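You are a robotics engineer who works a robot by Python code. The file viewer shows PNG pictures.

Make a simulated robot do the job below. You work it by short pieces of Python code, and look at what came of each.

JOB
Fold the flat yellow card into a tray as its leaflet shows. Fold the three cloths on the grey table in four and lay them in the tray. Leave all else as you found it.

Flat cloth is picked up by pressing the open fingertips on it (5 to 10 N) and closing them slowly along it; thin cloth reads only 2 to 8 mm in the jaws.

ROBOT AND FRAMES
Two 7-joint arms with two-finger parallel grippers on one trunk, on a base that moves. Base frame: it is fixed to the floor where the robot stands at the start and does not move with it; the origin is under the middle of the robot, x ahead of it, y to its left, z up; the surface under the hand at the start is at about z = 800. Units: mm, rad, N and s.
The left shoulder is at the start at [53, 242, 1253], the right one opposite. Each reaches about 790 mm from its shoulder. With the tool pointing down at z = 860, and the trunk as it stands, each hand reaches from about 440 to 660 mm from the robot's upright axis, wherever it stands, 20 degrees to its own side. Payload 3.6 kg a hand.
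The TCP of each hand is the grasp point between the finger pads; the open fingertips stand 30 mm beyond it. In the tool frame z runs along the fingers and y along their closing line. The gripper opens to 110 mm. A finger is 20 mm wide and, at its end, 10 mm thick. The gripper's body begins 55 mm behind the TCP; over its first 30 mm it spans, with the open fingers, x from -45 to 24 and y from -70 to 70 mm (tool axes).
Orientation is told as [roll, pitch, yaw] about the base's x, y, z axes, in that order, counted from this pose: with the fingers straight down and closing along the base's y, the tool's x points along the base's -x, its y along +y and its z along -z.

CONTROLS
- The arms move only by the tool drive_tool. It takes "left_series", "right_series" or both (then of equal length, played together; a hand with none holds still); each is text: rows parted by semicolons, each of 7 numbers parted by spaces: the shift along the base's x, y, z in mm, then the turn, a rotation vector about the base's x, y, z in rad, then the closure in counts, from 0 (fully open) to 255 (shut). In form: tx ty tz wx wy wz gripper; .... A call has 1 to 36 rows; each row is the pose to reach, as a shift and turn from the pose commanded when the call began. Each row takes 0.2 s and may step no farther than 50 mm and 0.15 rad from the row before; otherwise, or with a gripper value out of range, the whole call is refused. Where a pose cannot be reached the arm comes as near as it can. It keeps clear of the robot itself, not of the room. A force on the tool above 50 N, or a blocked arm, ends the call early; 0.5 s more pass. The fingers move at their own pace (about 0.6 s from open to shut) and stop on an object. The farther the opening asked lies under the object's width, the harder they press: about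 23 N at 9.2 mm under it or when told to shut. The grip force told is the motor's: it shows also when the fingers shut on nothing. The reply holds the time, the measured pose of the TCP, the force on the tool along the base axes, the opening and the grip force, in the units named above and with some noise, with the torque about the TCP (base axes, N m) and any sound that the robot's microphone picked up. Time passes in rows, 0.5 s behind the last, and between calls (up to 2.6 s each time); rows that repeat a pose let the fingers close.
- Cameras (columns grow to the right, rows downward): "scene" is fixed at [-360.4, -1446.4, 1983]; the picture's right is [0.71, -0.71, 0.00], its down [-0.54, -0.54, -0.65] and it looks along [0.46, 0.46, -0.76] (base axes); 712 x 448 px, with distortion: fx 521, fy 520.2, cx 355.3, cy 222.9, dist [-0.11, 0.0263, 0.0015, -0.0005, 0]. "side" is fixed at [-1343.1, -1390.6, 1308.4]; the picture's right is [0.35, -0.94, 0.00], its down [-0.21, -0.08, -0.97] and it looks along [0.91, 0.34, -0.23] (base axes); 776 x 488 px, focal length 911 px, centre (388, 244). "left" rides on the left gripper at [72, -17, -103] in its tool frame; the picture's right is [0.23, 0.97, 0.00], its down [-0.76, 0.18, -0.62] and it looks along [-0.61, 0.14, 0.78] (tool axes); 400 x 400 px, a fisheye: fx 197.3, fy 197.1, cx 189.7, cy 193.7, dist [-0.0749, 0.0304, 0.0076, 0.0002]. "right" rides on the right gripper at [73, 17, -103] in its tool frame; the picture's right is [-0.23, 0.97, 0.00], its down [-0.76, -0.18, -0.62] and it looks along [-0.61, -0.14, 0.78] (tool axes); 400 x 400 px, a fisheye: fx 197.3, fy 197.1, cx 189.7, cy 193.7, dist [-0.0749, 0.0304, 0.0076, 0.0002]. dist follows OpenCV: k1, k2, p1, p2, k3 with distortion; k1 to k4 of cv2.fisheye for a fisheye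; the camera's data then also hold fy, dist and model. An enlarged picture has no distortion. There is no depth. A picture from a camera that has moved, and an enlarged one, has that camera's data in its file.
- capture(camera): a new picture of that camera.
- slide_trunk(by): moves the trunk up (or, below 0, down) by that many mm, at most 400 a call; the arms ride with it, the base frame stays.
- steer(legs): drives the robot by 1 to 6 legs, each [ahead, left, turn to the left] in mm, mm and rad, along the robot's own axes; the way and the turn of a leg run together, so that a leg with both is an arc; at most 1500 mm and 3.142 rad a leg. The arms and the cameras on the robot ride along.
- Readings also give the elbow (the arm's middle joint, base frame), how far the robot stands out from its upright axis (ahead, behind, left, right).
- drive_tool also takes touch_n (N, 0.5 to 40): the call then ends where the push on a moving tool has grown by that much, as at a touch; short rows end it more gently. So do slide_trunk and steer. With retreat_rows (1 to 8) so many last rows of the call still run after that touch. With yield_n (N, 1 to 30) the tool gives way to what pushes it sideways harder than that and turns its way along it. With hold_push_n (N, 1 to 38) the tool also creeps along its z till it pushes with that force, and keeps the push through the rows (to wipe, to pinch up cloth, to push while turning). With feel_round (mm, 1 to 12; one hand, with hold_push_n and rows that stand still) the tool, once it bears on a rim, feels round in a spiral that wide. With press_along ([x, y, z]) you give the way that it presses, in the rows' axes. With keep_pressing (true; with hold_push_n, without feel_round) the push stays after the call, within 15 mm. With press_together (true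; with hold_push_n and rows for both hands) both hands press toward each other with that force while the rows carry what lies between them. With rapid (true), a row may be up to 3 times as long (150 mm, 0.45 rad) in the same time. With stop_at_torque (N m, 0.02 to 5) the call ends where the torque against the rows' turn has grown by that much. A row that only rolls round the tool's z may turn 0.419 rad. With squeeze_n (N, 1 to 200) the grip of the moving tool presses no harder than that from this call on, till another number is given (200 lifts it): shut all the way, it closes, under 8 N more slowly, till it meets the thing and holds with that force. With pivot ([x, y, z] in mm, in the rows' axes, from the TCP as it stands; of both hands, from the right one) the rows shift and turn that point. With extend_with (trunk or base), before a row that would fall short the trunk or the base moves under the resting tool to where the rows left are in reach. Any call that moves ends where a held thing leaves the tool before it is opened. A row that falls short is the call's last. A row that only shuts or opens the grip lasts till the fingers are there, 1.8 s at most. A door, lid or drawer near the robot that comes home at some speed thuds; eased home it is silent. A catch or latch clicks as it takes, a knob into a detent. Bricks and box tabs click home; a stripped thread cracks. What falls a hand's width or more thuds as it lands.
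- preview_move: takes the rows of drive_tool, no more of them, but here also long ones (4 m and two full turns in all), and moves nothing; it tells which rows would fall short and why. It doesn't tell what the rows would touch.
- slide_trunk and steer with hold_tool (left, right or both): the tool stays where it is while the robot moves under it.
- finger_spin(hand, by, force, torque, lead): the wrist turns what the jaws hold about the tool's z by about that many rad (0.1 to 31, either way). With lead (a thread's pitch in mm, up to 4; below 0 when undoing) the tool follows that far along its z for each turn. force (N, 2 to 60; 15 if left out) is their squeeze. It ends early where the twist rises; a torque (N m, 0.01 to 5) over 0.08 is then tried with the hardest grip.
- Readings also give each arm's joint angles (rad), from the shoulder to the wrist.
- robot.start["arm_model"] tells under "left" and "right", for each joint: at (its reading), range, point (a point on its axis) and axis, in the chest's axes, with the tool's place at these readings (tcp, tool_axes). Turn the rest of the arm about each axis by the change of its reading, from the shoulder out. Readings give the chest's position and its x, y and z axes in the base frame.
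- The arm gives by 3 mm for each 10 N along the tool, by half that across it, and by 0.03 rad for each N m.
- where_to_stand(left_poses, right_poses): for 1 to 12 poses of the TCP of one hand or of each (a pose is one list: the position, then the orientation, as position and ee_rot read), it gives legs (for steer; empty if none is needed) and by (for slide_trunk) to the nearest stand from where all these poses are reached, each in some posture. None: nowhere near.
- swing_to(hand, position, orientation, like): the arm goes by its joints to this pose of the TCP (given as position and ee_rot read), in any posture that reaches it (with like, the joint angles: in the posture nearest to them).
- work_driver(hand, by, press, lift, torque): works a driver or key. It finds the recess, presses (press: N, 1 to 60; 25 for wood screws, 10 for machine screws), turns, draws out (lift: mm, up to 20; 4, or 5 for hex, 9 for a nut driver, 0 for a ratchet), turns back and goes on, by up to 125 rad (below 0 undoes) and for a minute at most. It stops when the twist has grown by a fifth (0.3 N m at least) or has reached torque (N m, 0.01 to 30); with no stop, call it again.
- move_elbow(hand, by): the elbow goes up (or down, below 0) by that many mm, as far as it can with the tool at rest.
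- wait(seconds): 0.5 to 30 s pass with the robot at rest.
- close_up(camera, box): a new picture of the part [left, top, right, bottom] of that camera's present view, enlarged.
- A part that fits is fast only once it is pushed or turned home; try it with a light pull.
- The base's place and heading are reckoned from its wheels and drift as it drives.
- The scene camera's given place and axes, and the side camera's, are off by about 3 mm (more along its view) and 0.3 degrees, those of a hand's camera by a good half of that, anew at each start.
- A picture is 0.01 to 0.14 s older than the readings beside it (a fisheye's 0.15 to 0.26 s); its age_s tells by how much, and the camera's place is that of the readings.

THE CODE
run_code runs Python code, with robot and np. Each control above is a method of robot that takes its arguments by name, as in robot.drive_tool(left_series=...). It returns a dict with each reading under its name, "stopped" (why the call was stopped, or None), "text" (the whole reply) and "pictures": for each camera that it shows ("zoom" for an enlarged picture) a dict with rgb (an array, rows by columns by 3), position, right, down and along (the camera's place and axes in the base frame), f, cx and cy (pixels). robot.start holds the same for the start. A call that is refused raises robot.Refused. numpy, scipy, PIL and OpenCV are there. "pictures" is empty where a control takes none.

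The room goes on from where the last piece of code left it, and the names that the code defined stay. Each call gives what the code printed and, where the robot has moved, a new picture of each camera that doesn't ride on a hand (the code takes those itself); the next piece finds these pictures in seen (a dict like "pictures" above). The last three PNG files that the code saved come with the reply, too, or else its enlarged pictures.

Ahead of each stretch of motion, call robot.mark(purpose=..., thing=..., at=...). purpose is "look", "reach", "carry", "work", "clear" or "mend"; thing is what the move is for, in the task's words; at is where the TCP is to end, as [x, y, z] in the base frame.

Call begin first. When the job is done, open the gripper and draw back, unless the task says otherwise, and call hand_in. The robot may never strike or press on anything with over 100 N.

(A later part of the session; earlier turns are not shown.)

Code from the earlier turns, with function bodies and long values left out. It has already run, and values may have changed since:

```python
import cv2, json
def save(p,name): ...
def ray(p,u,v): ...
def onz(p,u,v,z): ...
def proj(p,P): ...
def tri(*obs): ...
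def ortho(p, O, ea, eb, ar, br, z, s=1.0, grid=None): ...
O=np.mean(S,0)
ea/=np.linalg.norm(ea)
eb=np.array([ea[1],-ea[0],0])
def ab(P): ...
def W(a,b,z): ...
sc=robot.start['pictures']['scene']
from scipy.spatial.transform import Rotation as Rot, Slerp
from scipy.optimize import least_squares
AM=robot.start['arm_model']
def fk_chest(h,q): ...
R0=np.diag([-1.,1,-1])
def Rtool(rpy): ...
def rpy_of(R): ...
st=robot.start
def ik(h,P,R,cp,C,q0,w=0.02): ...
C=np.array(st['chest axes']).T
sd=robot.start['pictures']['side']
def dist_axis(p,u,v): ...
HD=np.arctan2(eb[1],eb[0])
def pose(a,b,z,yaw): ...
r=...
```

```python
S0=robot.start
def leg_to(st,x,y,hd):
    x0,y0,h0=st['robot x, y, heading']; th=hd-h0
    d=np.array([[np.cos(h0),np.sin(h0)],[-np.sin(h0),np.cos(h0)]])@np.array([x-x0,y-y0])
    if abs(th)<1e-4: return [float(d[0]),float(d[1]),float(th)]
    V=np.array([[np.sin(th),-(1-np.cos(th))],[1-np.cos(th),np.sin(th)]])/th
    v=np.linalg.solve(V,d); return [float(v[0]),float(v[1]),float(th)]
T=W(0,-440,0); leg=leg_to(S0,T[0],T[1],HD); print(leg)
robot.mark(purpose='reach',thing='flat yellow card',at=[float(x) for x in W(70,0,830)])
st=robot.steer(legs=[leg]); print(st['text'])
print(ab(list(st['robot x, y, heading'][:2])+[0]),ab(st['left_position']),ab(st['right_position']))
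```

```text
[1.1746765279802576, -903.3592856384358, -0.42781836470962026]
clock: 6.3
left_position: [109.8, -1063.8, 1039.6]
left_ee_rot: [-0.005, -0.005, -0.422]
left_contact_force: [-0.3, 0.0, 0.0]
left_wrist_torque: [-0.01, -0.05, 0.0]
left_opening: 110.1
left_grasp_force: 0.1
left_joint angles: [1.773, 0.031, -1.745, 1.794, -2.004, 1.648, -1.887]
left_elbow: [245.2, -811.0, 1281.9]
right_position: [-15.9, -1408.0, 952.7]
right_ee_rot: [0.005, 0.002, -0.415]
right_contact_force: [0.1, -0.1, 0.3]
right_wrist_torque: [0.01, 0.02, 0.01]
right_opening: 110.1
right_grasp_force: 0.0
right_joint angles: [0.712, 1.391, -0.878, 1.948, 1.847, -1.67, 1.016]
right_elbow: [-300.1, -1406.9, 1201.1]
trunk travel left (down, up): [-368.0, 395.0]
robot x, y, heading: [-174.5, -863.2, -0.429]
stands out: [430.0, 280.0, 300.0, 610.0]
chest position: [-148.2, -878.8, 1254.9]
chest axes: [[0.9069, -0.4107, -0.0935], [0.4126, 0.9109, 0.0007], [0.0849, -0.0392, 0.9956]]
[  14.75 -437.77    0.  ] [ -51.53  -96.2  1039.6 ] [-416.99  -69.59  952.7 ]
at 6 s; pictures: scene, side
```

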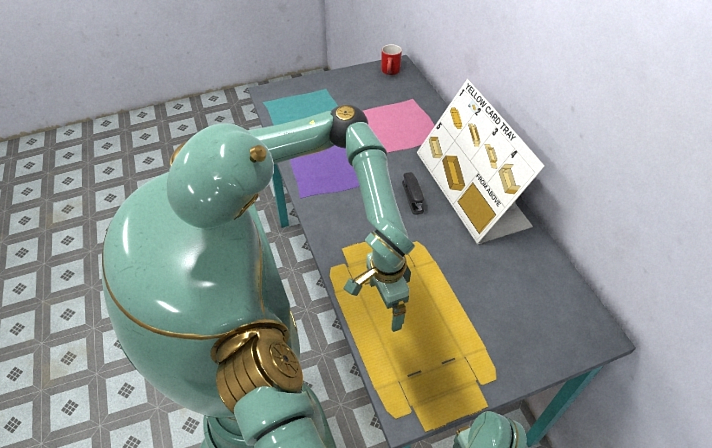

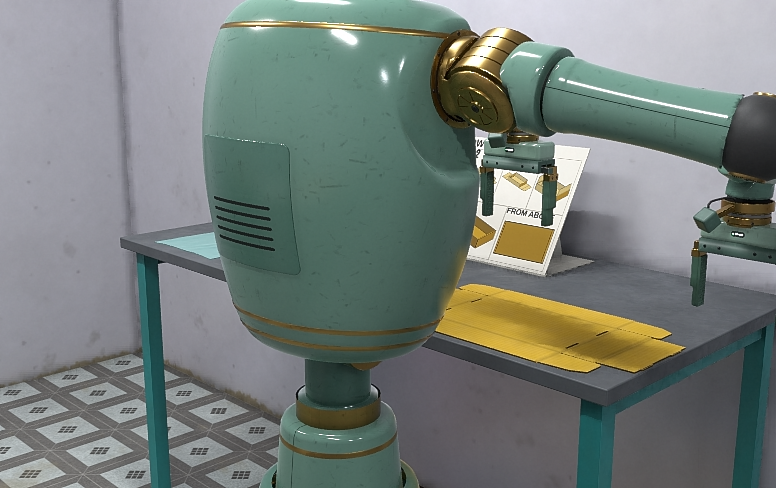

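```python
def cap(c): 
    r=robot.capture(camera=c); return r['pictures'][c]
def zoom(c,box): return robot.close_up(camera=c,box=[int(x) for x in box])['pictures']['zoom']
def finger_pts(st,h):
    P=np.array(st[h+'_position']);R=Rtool(st[h+'_ee_rot']);w=st[h+'_opening']/2
    return [[P+R@np.array([x,s*(w+y),z]) for x,y,z in [(-10,0,30),(10,0,30),(10,10,30),(-10,10,30),(-10,0,0),(10,0,0),(10,10,0),(-10,10,0)]] for s in (-1,1)]
def draw_f(p,st,hs=('left','right'),off=np.zeros(3),im=None):
    im=p['rgb'].copy() if im is None else im
    for h in hs:
        for F in finger_pts(st,h):
            uv=proj(p,np.array(F)+off)
            if np.abs(uv).max()>5000: continue
            for i,j in [(0,1),(1,2),(2,3),(3,0),(0,4),(1,5),(2,6),(3,7)]:
                cv2.line(im,tuple((uv[i]*16).astype(int)),tuple((uv[j]*16).astype(int)),(255,0,0),1,cv2.LINE_AA,4)
    return im
za=zoom('side',[460,160,590,240]); zb=zoom('scene',[340,270,460,345]); zc2=zoom('side',[650,240,776,320])
save(np.vstack([draw_f(za,st),draw_f(zc2,st)]),'a.png'); save(draw_f(zb,st),'b.png')
pl=cap('left');pr=cap('right')
save(np.vstack([ortho(pl,O,ea,eb,(-350,350),(-220,220),799,1.5,50),cv2.resize(np.hstack([draw_f(pl,st),draw_f(pr,st)]),(1050,525))]),'c.png')
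```

```text
at 6 s; pictures: a.png, b.png, c.png
```

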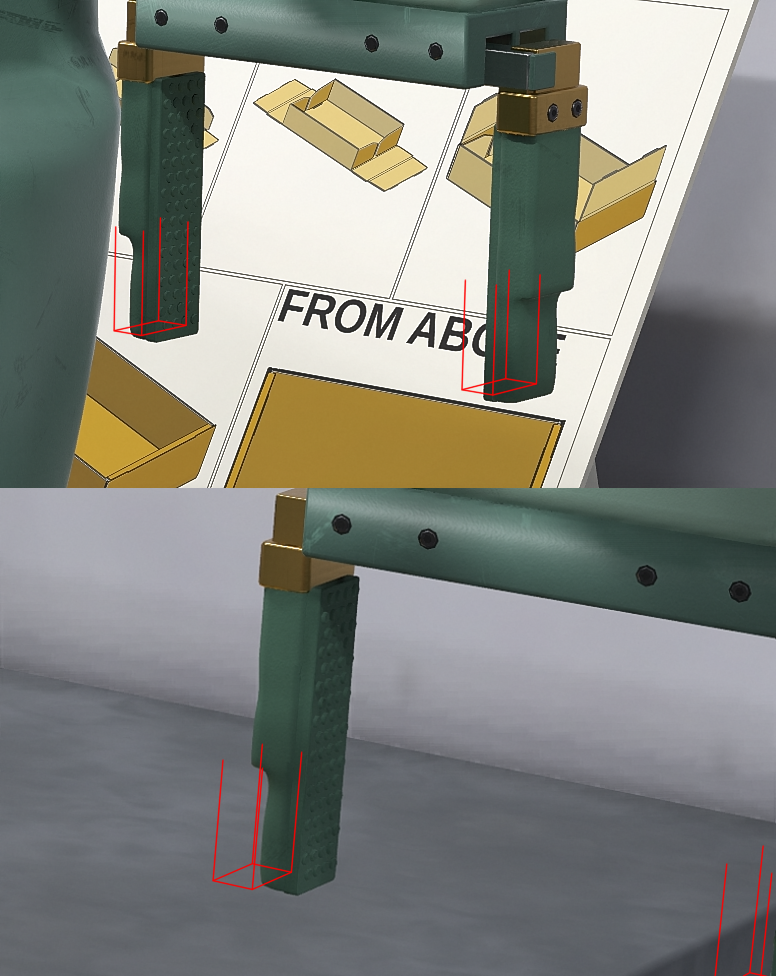

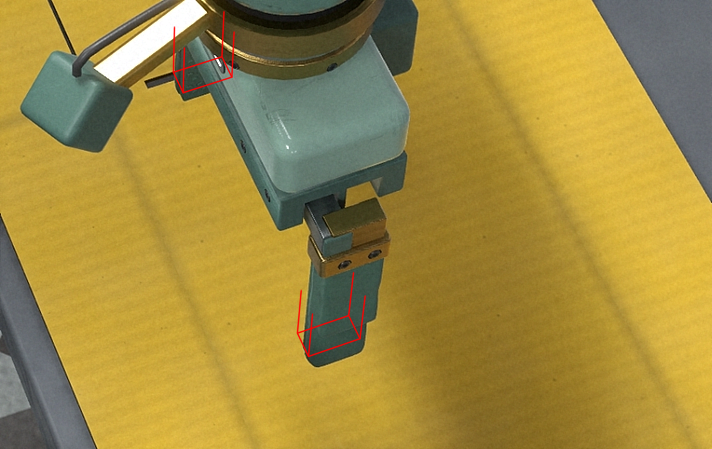

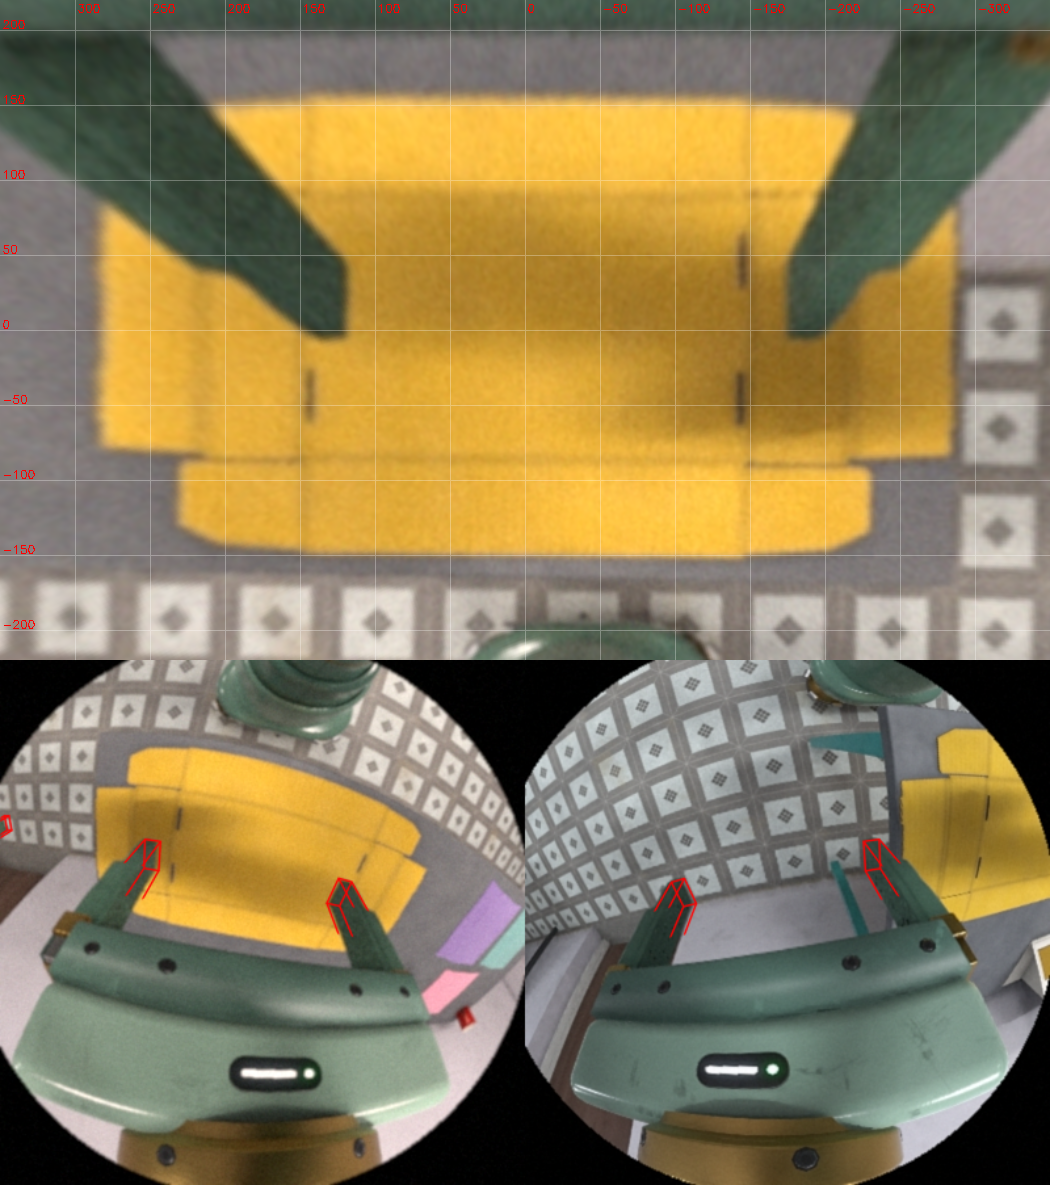

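```python
from scipy.ndimage import gaussian_filter1d
rad=np.radians
def Rt(yaw=0,la=0,lb=0):
    return Rot.from_rotvec([0,0,HD]).as_matrix()@Rot.from_rotvec([rad(la),-rad(lb),0]).as_matrix()@Rot.from_rotvec([0,0,rad(yaw)]).as_matrix()@R0
def G(op): return float(np.clip(255*(1-op/110.),0,255))
def tp(a,b,z,R,op,y=0,x=0,zt=30):
    # waypoint such that the tool point (x,y,zt) is at table point a,b,z
    return (W(a,b,z)-R@np.array([x,y,zt]),R,op)
CMD={h:(np.array(st[h+'_position']),Rtool(st[h+'_ee_rot']),110.) for h in ('left','right')}
def dense(start,wps,v=40,w=0.13,gv=30,rnd=0.6):
    K=[start]+list(wps); Rb=start[1]
    X=np.array([np.r_[k[0],Rot.from_matrix(k[1]@Rb.T).as_rotvec(),k[2]] for k in K])
    vs=v if np.ndim(v) else [v]*len(wps)
    c=[0]
    for i in range(len(wps)):
        ang=Rot.from_matrix(K[i+1][1]@K[i][1].T).magnitude()
        c.append(c[-1]+max(np.linalg.norm(X[i+1,:3]-X[i,:3])/vs[i],ang/w,abs(X[i+1,6]-X[i,6])/gv,1e-3))
    c=np.array(c); t=np.linspace(0,c[-1],600); D=np.stack([np.interp(t,c,X[:,j]) for j in range(7)],1)
    if rnd>0 and len(wps)>1:
        s=min(rnd/c[-1]*600,100); pad=np.vstack([2*D[0]-D[:0:-1],D,2*D[-1]-D[-2::-1]])
        D=gaussian_filter1d(pad,s,axis=0)[599:599+600]; D[0]=X[0]; D[-1]=X[-1]
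    return D,c[-1]
def sample(D,n,ease=True):
    u=np.arange(1,n+1)/n
    if ease and n>=4:
        e=min(1.5/n,0.3); vm=1/(1-e)
        u=np.where(u<e,vm*u*u/(2*e),np.where(u>1-e,1-vm*(1-u)**2/(2*e),vm*(u-e/2)))
    return np.stack([np.interp(u,np.linspace(0,1,len(D)),D[:,j]) for j in range(7)],1)
def series(X,P0): return '; '.join('%.2f %.2f %.2f %.4f %.4f %.4f %d'%(*(x[:3]-P0),*x[3:6],round(G(x[6]))) for x in X)
def plan(left=None,right=None,n=None,ease=True,hold=0,**k):
    Ds={h:dense(CMD[h],wp,**k) for h,wp in (('left',left),('right',right)) if wp is not None}
    if n is None: n=int(np.ceil(max(d[1] for d in Ds.values())+(1.5 if ease else 0)))
    out={}
    for h,(D,_) in Ds.items():
        X=sample(D,max(n,1),ease)
        if hold: X=np.vstack([X]+[X[-1:]]*hold)
        out[h]=X
    return out
def pv(pl):
    r=robot.preview_move(**{h+'_series':series(X,CMD[h][0]) for h,X in pl.items()}); print(len(list(pl.values())[0]),'rows:',r['text']); return r
def fab(f): f=np.array(f); return np.array([f@ea,f@eb,f[2]])
def tip(st,h,y=0,x=0,zt=30): return ab(np.array(st[h+'_position'])+Rtool(st[h+'_ee_rot'])@np.array([x,y,zt]))
def rep(st):
    print('t',st['clock'],'stopped:',st['stopped'])
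    for h in ('left','right'):
        e=np.degrees(Rot.from_matrix(Rot.from_rotvec([0,0,-HD]).as_matrix()@Rtool(st[h+'_ee_rot'])@R0.T).as_euler('xyz'))
        print(' ',h,'tip',tip(st,h),'rpy',e.round(1),'F(a,b,z)',fab(st[h+'_contact_force']),'T',fab(st[h+'_wrist_torque']),'op',st[h+'_opening'],'gf',st[h+'_grasp_force'])
    known=('clock','left_','right_','trunk travel','robot x','stands out','chest ')
    for l in st['text'].split('\n'):
        if not l.startswith(known): print('  >',l)
def sync(h,op=None):
    R=Rtool(st[h+'_ee_rot']); CMD[h]=(np.array(st[h+'_position']),R,CMD[h][2] if op is None else op)
LOG=[]
def go(pl,**k):
    global st
    st=robot.drive_tool(**{h+'_series':series(X,CMD[h][0]) for h,X in pl.items()},**k); LOG.append(st)
    for h,X in pl.items():
        if st['stopped'] or 'hold_push_n' in k or 'yield_n' in k: sync(h,X[-1,6])
        else: CMD[h]=(X[-1,:3].copy(),Rot.from_rotvec(X[-1,3:6]).as_matrix()@CMD[h][1],X[-1,6])
    rep(st); return st
def mark(p,t,P): robot.mark(purpose=p,thing=t,at=[float(x) for x in P])
RL=Rt(0); RR=Rt(90,lb=3)
pl=plan(left=[tp(50,-20,900,RL,80),tp(80,0,815,RL,70)],right=[tp(-130,-157,870,Rt(70,lb=3),110,y=55),tp(-75,-157,812,RR,110,y=55)])
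pv(pl)
```

```text
14 rows: every row is in reach
at 6 s; pictures: scene, side
```

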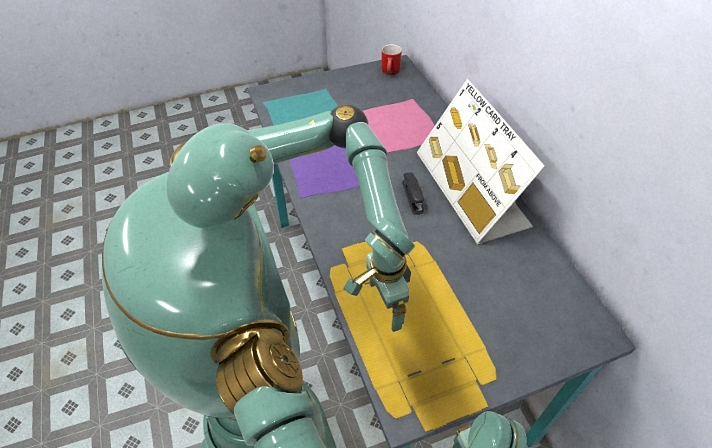

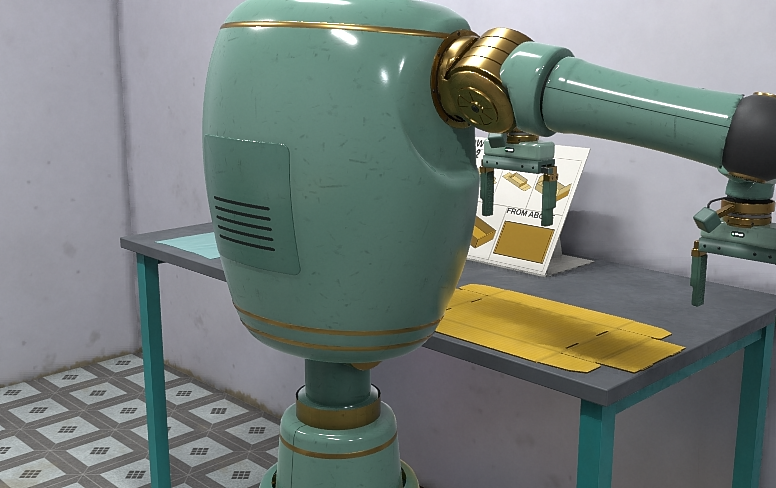

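```python
mark('reach','flat yellow card',pl['right'][-1,:3])
go(pl)
def card_lines(z):
    o=[(146,89),(146,150),(-146,150),(-146,89)]
    L=[[(146,150),(-146,150)],[(146,-150),(-146,-150)],[(148,87),(-148,87)],[(148,-87),(-148,-87)]]
    for s in (1,-1):
        L+=[[(s*280,81),(s*280,-81)],[(s*213,88.5),(s*213,-88.5)]]
        for t in (1,-1):
            L+=[[(s*146,t*149),(s*203,t*144.5),(s*228,t*132.5),(s*228,t*94),(s*224,t*90),(s*146,t*90)],[(s*213,t*84),(s*280,t*81)],[(s*140.3,t*28.2),(s*144.8,t*28.2),(s*144.8,t*63.7),(s*140.3,t*63.7),(s*140.3,t*28.2)]]
    return [[(a,b,z) for a,b in l] for l in L]
def ortho2(p,ar,br,z,s=2,grid=50,lines=None):
    im=ortho(p,O,ea,eb,ar,br,z,s,grid)
    if lines:
        for l in lines:
            pts=np.array([[(ar[1]-a)*s*16,(br[1]-b)*s*16] for a,b,_ in l]).astype(np.int32)
            cv2.polylines(im,[pts],False,(0,0,255),1,cv2.LINE_AA,4)
    return im
pl_=cap('left');pr_=cap('right')
save(np.vstack([ortho2(pl_,(-300,300),(-200,100),801,2,50,card_lines(0)),ortho2(pr_,(-300,300),(-200,160),801,2,50,card_lines(0))]),'a.png')
save(cv2.resize(np.hstack([pl_['rgb'],pr_['rgb']]),None,fx=1.6,fy=1.6),'b.png')
```

```text
t 9.6 stopped: None
  left tip [ 81.51   0.5  815.2 ] rpy [-0.1  0.  -0.3] F(a,b,z) [-0.17 -0.14 -0.1 ] T [-0.03  0.01  0.  ] op 70.7 gf 0.0
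  right tip [ -73.78 -102.55  815.24] rpy [-2.9  0.1 89.9] F(a,b,z) [0.08 0.18 0.  ] T [ 0.03 -0.    0.  ] op 110.1 gf 0.1
  > left joints allow a turn about the tool's z of: [0.873, -5.585]
  > right joints allow a turn about the tool's z of: [2.967, -3.491]
at 10 s; pictures: scene, side, a.png, b.png
```

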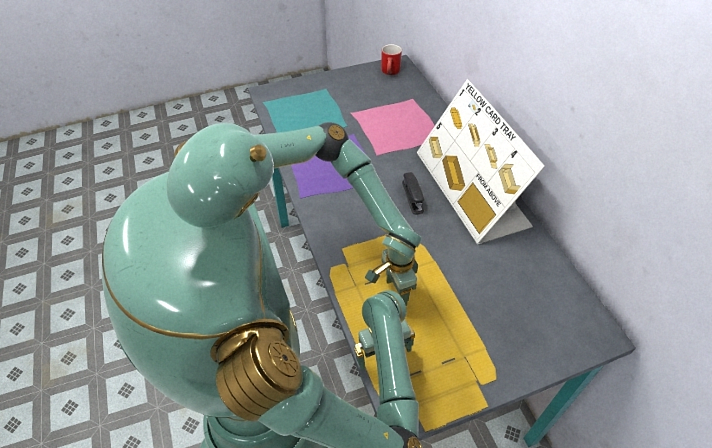

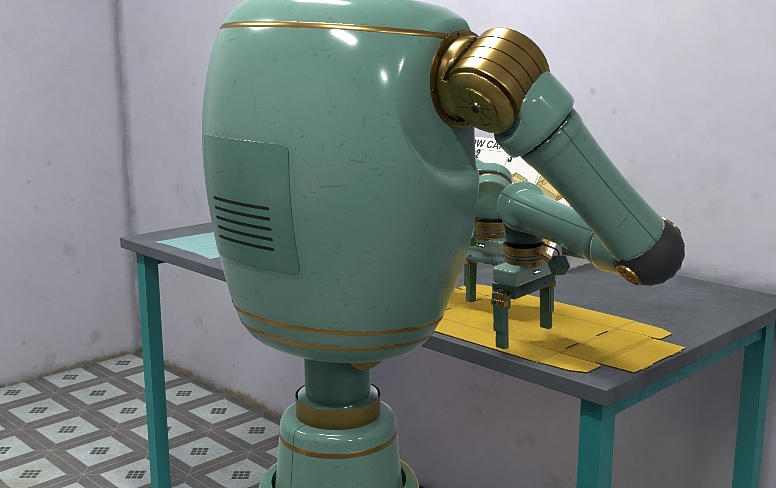

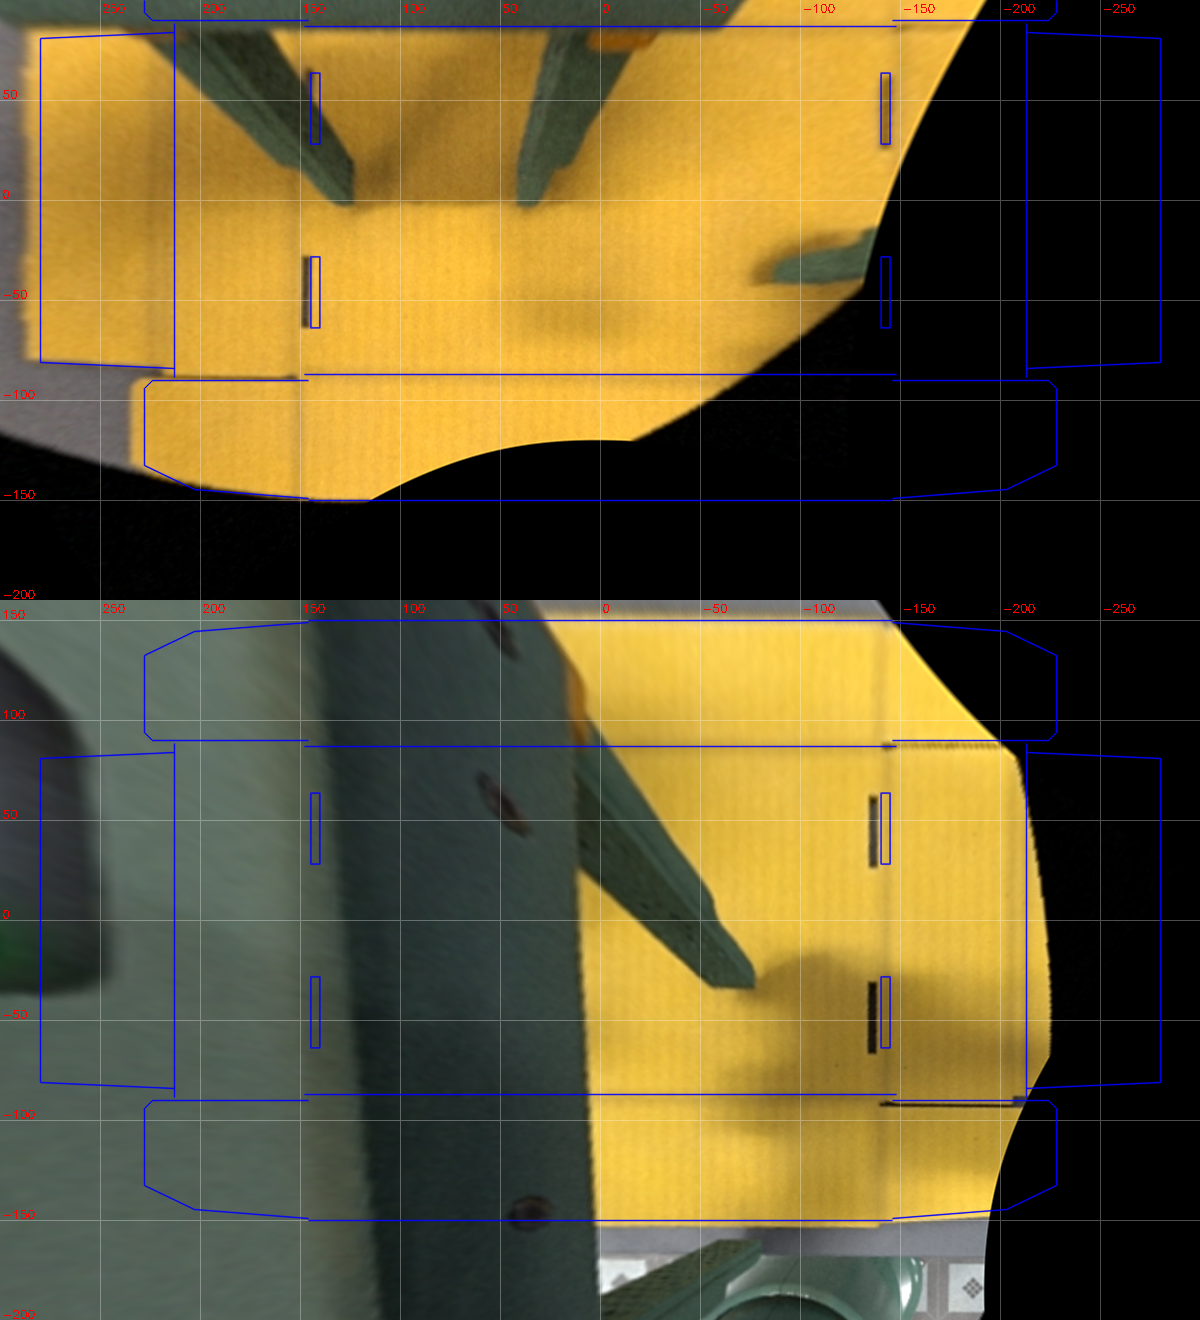

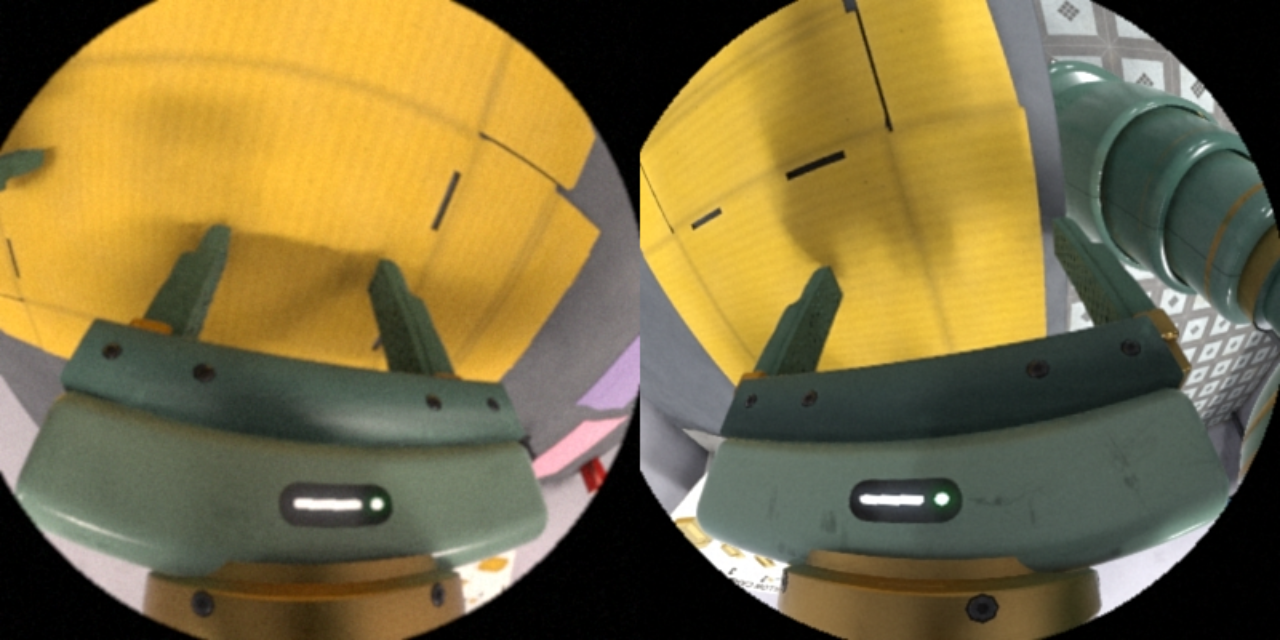

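```python
def rel(h,da=0,db=0,dz=0,op=None,R=None):
    P,R_,o=CMD[h]; return (P+da*ea+db*eb+np.array([0,0,dz]),R_ if R is None else R,o if op is None else op)
mark('work','flat yellow card (hold its floor down)',W(80,0,831))
go(plan(left=[rel('left',dz=-20)],n=5,ease=False),touch_n=3)
go(plan(left=[rel('left')],n=5,ease=False),hold_push_n=22,keep_pressing=True)
mark('reach','near long wall of the card',rel('right',dz=-14)[0])
go(plan(right=[rel('right',db=-0.5,dz=-19)],n=6,ease=False),touch_n=2)
print(tip(st,'right',y=55),tip(st,'right',y=65))
```

```text
t 11.2 stopped: stopped in row 5 (left hand): the force on the tool changed by as much as was asked; the commanded pose now lies on the row's line, as far along as the tool got
  left tip [ 81.13   0.55 801.2 ] rpy [-0.  -0.1 -0.3] F(a,b,z) [ 0.43 -0.74  1.6 ] T [-0.04  0.01  0.02] op 70.7 gf 0.1
  right tip [ -73.9  -102.67  815.34] rpy [-3.   0.  89.8] F(a,b,z) [0.4  0.15 0.  ] T [ 0.02 -0.04  0.  ] op 110.1 gf 0.1
  > left joints allow a turn about the tool's z of: [0.873, -5.585]
  > stopped in row 5 (left hand): the force on the tool changed by as much as was asked; the commanded pose now lies on the row's line, as far along as the tool got
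t 12.3 stopped: None
  left tip [ 81.18   0.5  801.  ] rpy [ 0.  -0.3 -0.3] F(a,b,z) [ 3.8  -2.04 21.9 ] T [ 0.01  0.12 -0.04] op 70.7 gf 0.0
  right tip [ -73.91 -103.43  815.44] rpy [-3.   0.  89.8] F(a,b,z) [0.08 0.18 0.1 ] T [ 0.02 -0.01  0.01] op 110.1 gf 0.2
  > left joints allow a turn about the tool's z of: [0.873, -5.585]
t 14.0 stopped: stopped in row 6 (right hand): the force on the tool changed by as much as was asked; the commanded pose now lies on the row's line, as far along as the tool got
  left tip [ 81.08   0.55 801.  ] rpy [ 0.  -0.3 -0.3] F(a,b,z) [ 3.1 -1.4 20.6] T [ 0.    0.11 -0.02] op 70.7 gf 0.1
  right tip [ -74.37 -103.22  803.44] rpy [-3.   0.  89.8] F(a,b,z) [-0.1   0.26  0.5 ] T [0.02 0.02 0.01] op 109.9 gf 0.1
  > right joints allow a turn about the tool's z of: [3.142, -3.491]
  > stopped in row 6 (right hand): the force on the tool changed by as much as was asked; the commanded pose now lies on the row's line, as far along as the tool got
[ -74.2  -158.15  800.58] [ -74.17 -168.13  800.06]
at 14 s; pictures: scene, side
```

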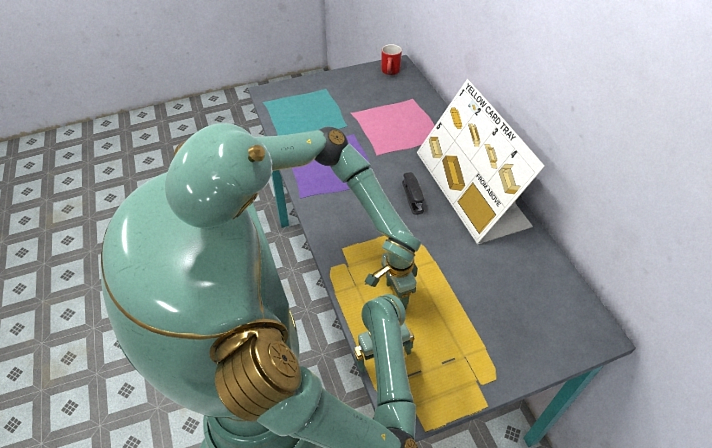

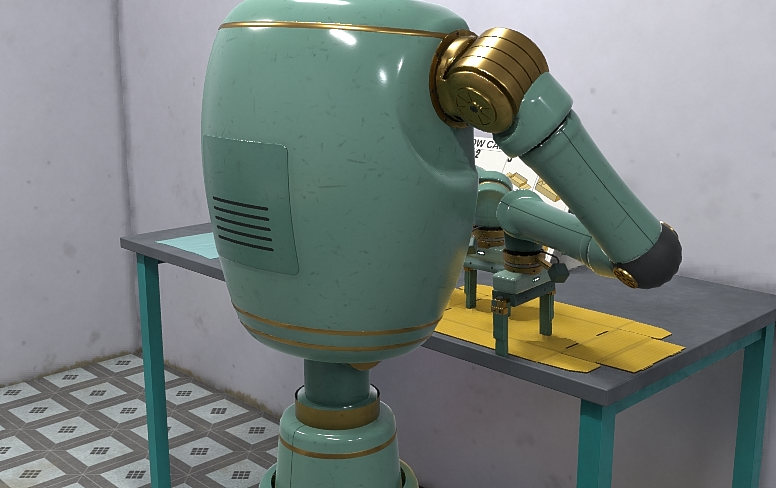

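```python
def zat(c,P,half=40):
    p={'scene':sc,'side':sd}[c]; u,v=proj(p,P)[0]; H,Wd=p['rgb'].shape[:2]; hw=half*1.59
    u=np.clip(u,hw,Wd-hw); v=np.clip(v,half,H-half)
    return zoom(c,[u-hw,v-half,u+hw,v+half])
save(zat('side',W(-80,-130,810),30),'a.png')
save(zoom('right',[220,90,320,190]),'b.png')
```

```text
at 14 s; pictures: a.png, b.png
```

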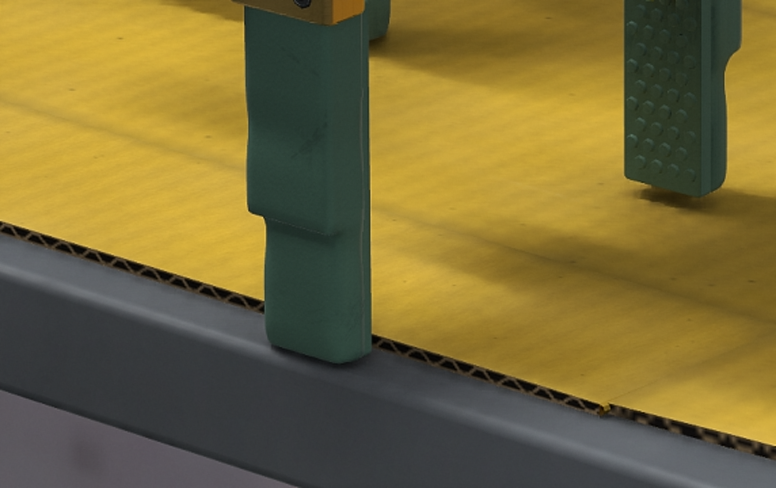

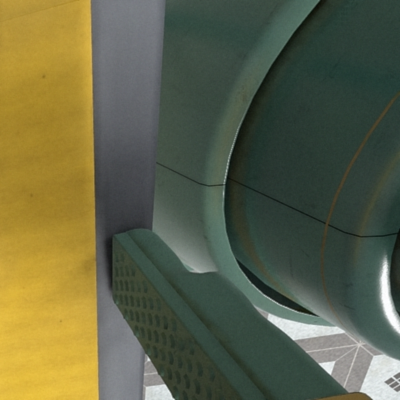

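```python
mark('work','near long wall of the card',rel('right',db=7)[0])
go(plan(right=[rel('right',db=12)],n=6,ease=False),touch_n=7)
print(tip(st,'right',y=55))
save(zat('side',W(-80,-130,810),30),'a.png')
save(zoom('right',[220,90,320,190]),'b.png')
```

```text
t 15.7 stopped: stopped in row 6 (right hand): the force on the tool changed by as much as was asked; the commanded pose now lies on the row's line, as far along as the tool got
  left tip [ 80.98   0.81 801.  ] rpy [-0.  -0.3 -0.1] F(a,b,z) [ 2.54 -0.93 22.7 ] T [0.02 0.13 0.04] op 70.7 gf 0.5
  right tip [-74.09 -98.26 803.23] rpy [-2.7  0.1 90. ] F(a,b,z) [ 0.08  0.18 -0.1 ] T [ 0.04 -0.01  0.01] op 110.1 gf 0.1
  > right joints allow a turn about the tool's z of: [3.142, -3.491]
  > stopped in row 6 (right hand): the force on the tool changed by as much as was asked; the commanded pose now lies on the row's line, as far along as the tool got
[ -74.1  -153.2   800.65]
at 16 s; pictures: scene, side, a.png, b.png
```

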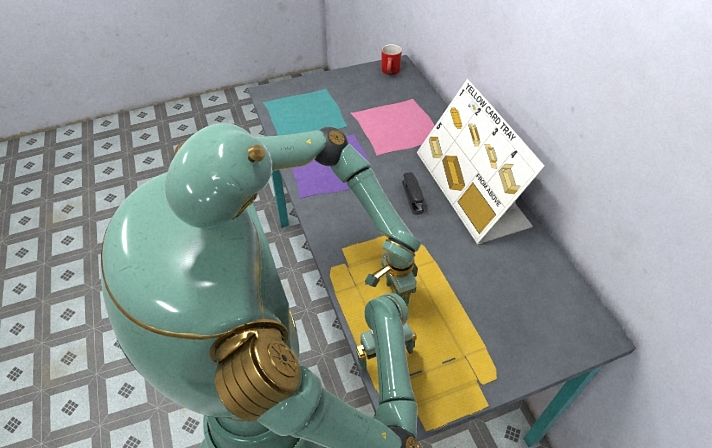

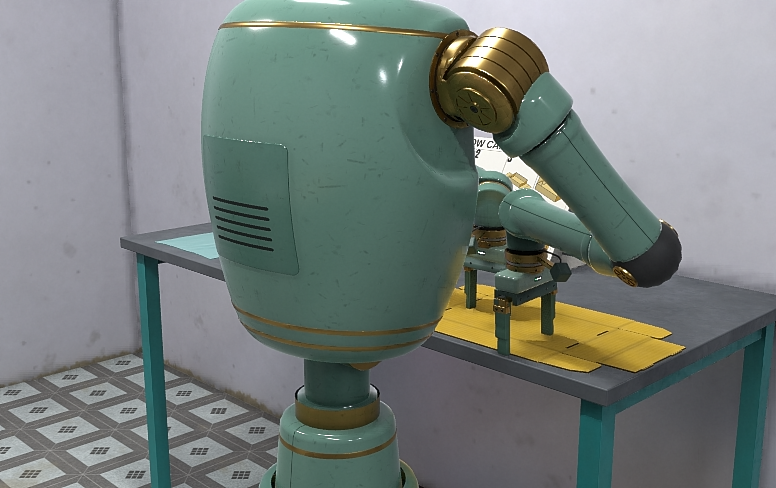

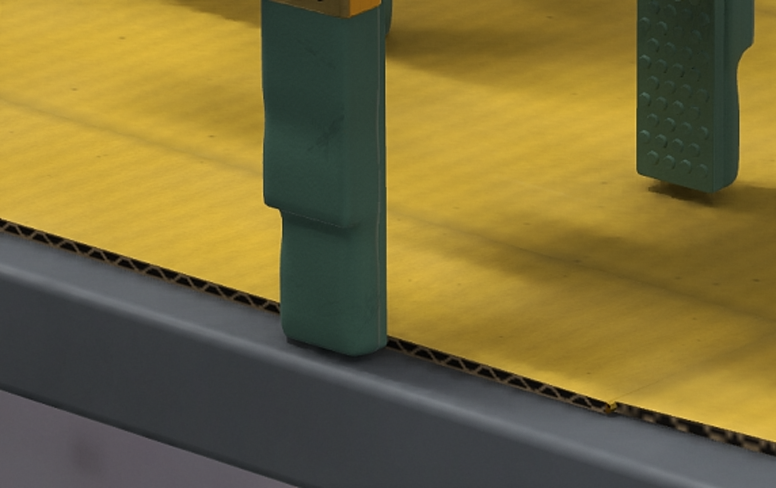

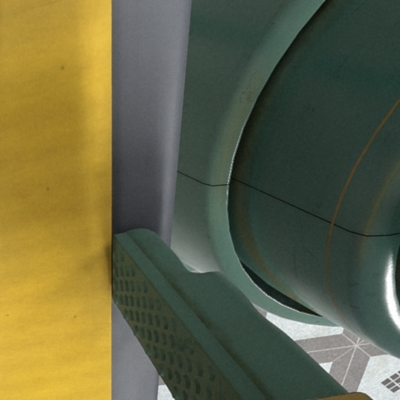

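```python
def arcX(h,dvec,L,phis,op=None,pre=0):
    P,R,o=CMD[h]; X=[np.r_[P,0,0,0,o]]*pre
    for ph in phis: X.append(np.r_[P+dvec*L*(1-np.cos(rad(ph)))+np.array([0,0,L*np.sin(rad(ph))]),0,0,0,o if op is None else op])
    return np.array(X)
X=arcX('right',eb,63,[2,5,10,16,22,29,36,43,50,56,60],pre=3)
mark('work','near long wall of the card',X[-1,:3])
go({'right':X},hold_push_n=6,press_along=[float(x) for x in eb])
print(tip(st,'right',y=55))
save(zat('side',W(-80,-100,830),55),'a.png')
save(cap('right'),'b.png')
```

```text
t 19.0 stopped: None
  left tip [ 80.52   1.3  801.  ] rpy [ 0.  -0.4  0. ] F(a,b,z) [ 1.84 -0.06 22.1 ] T [-0.04  0.15  0.14] op 70.6 gf 0.1
  right tip [-73.48 -51.18 858.14] rpy [-3.  -0.1 89.7] F(a,b,z) [-0.22 -0.01  0.  ] T [0.   0.03 0.  ] op 110.1 gf 0.0
  > right joints allow a turn about the tool's z of: [2.618, -3.316]
[ -73.2  -106.1   855.28]
at 19 s; pictures: scene, side, a.png, b.png
```

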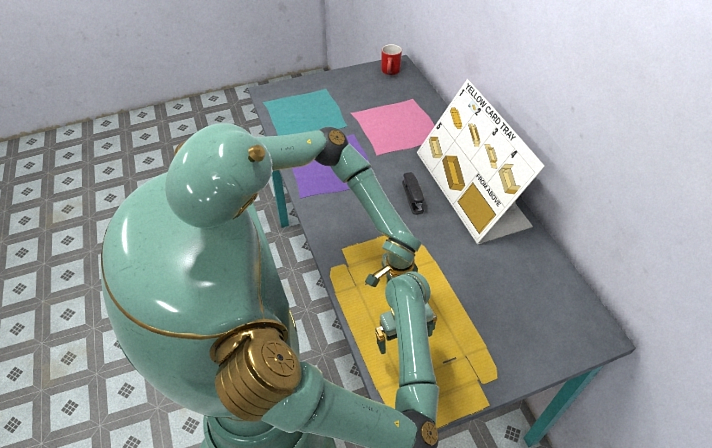

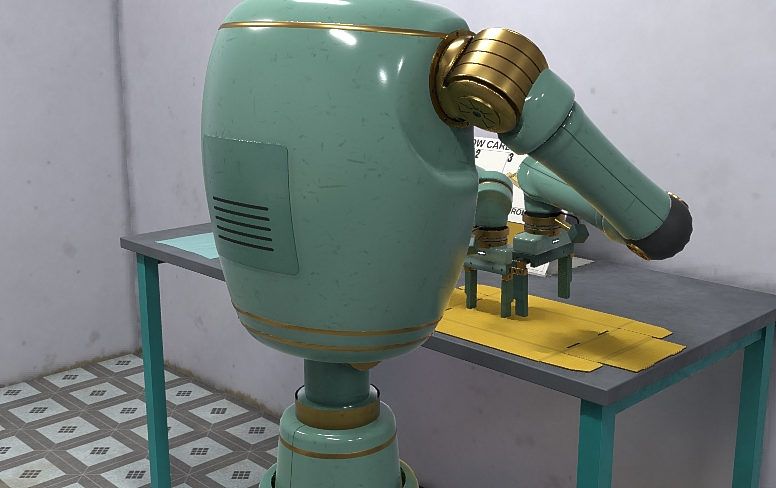

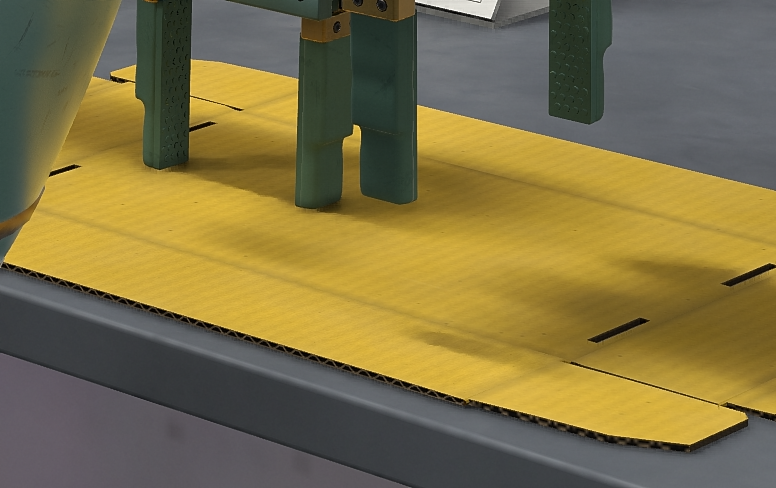

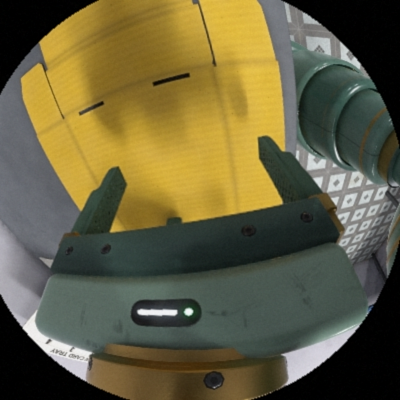

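```python
print(st['text'])
z1=zoom('side',[500,325,625,395]); save(z1,'a.png')
zc=zoom('scene',[310,225,520,440])
save(ortho2(zc,(-320,320),(-200,200),799,2,50,card_lines(0)),'b.png')
pr_=cap('right')
save(ortho2(pr_,(-300,100),(-200,160),803,2.5,50,card_lines(0)),'c.png')
```

```text
clock: 19.0
left_position: [252.7, -983.3, 831.0]
left_ee_rot: [0.0, -0.007, -0.422]
left_contact_force: [0.7, 1.7, 22.1]
left_still pressing with: 22
left_wrist_torque: [0.12, -0.1, 0.14]
left_opening: 70.6
left_grasp_force: 0.1
left_joint angles: [1.422, 0.274, -2.007, 1.471, -2.133, 1.243, -2.175]
left_elbow: [262.9, -734.0, 1167.9]
right_position: [140.4, -1101.7, 888.1]
right_ee_rot: [-0.052, -0.002, 1.143]
right_contact_force: [-0.1, -0.2, 0.0]
right_wrist_torque: [0.03, -0.01, 0.0]
right_opening: 110.1
right_grasp_force: 0.0
right_joint angles: [0.883, 0.447, -1.229, 1.878, 1.562, -2.101, 0.396]
right_elbow: [-79.0, -1295.0, 1054.1]
right joints allow a turn about the tool's z of: [2.618, -3.316]
trunk travel left (down, up): [-368.0, 395.0]
robot x, y, heading: [-174.4, -863.0, -0.429]
stands out: [500.0, 280.0, 370.0, 420.0]
chest position: [-149.1, -877.2, 1255.0]
chest axes: [[0.9071, -0.4108, -0.0924], [0.4125, 0.9109, 0.0], [0.0841, -0.0381, 0.9957]]
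at 19 s; pictures: a.png, b.png, c.png
```

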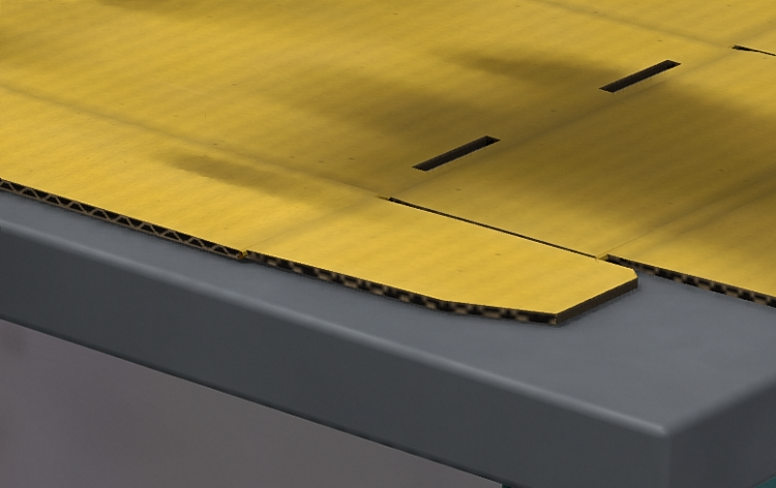

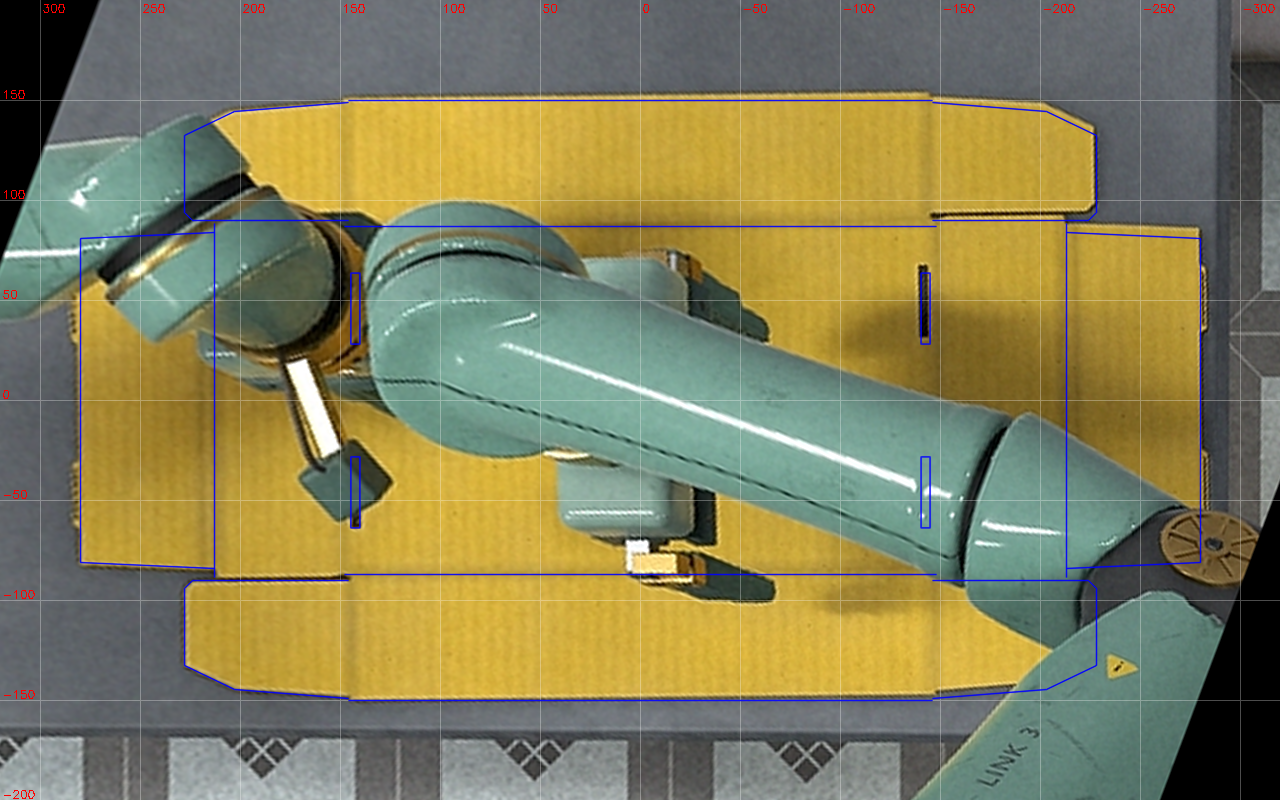

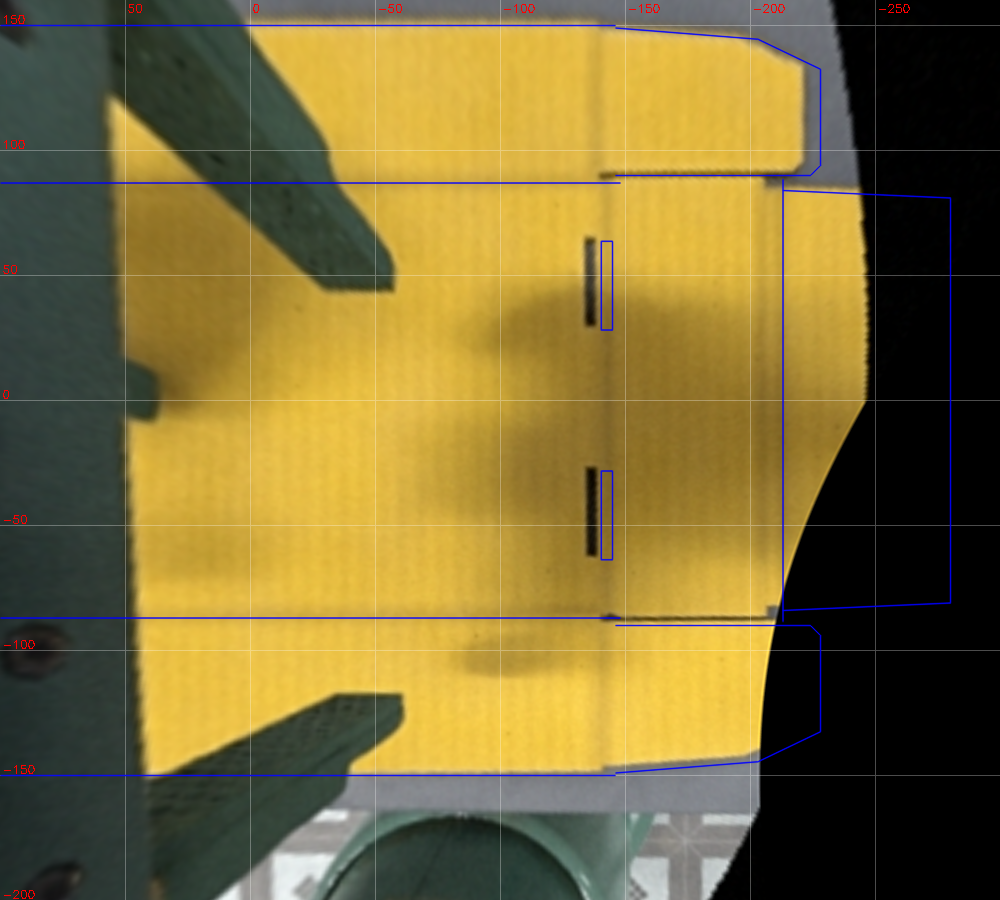

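```python
RR=Rt(90,lb=2.5)
pl=plan(right=[tp(-65,-150,825,RR,110,y=55),tp(-65,-154,812,RR,110,y=55),tp(-65,-153.5,800.5,RR,110,y=55)],v=[30,15,8],rnd=0.4)
mark('mend','near long wall of the card',pl['right'][-1,:3])
go(pl); print(tip(st,'right',y=55))
EB=[float(x) for x in eb]
go(plan(right=[rel('right')],n=6,ease=False),hold_push_n=8,press_along=EB,keep_pressing=True); print(tip(st,'right',y=55))
go(plan(right=[rel('right',dz=6,db=0.3)],n=3,ease=False),hold_push_n=8,press_along=EB,keep_pressing=True); print(tip(st,'right',y=55))
save(zat('side',W(-80,-130,810),30),'a.png')
save(zoom('right',[220,90,320,190]),'b.png')
```

```text
t 20.5 stopped: None
  left tip [ 80.52   1.3  801.  ] rpy [ 0.  -0.4  0. ] F(a,b,z) [ 2.15 -0.09 21.8 ] T [-0.03  0.17  0.13] op 70.6 gf 0.0
  right tip [-65.69 -99.58 802.83] rpy [-2.4  0.2 90.2] F(a,b,z) [-0.43  0.74  1.6 ] T [ 0.08 -0.02  0.05] op 109.9 gf 0.0
  > right joints allow a turn about the tool's z of: [3.142, -3.491]
[ -65.92 -154.53  800.52]
t 21.9 stopped: None
  left tip [ 80.47   1.49 801.  ] rpy [-0.  -0.5  0. ] F(a,b,z) [ 1.91  1.55 21.4 ] T [-0.05  0.12  0.13] op 70.7 gf 0.0
  right tip [-65.75 -95.62 802.11] rpy [-1.8  0.3 90.5] F(a,b,z) [-2.35 -7.17  0.7 ] T [ 0.3  -0.08  0.15] op 110.1 gf 0.1
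  > right joints allow a turn about the tool's z of: [3.142, -3.316]
[ -66.26 -150.59  800.41]
t 22.9 stopped: None
  left tip [ 80.41   1.85 801.  ] rpy [-0.  -0.5  0. ] F(a,b,z) [ 1.67  1.77 21.1 ] T [-0.05  0.16  0.15] op 70.7 gf 0.0
  right tip [-66.   -94.2  807.12] rpy [-2.   0.4 90.5] F(a,b,z) [-2.02 -5.45 -1.7 ] T [ 0.08 -0.08  0.11] op 110.1 gf 0.0
  > right joints allow a turn about the tool's z of: [3.142, -3.316]
[ -66.51 -149.17  805.19]
at 23 s; pictures: scene, side, a.png, b.png
```

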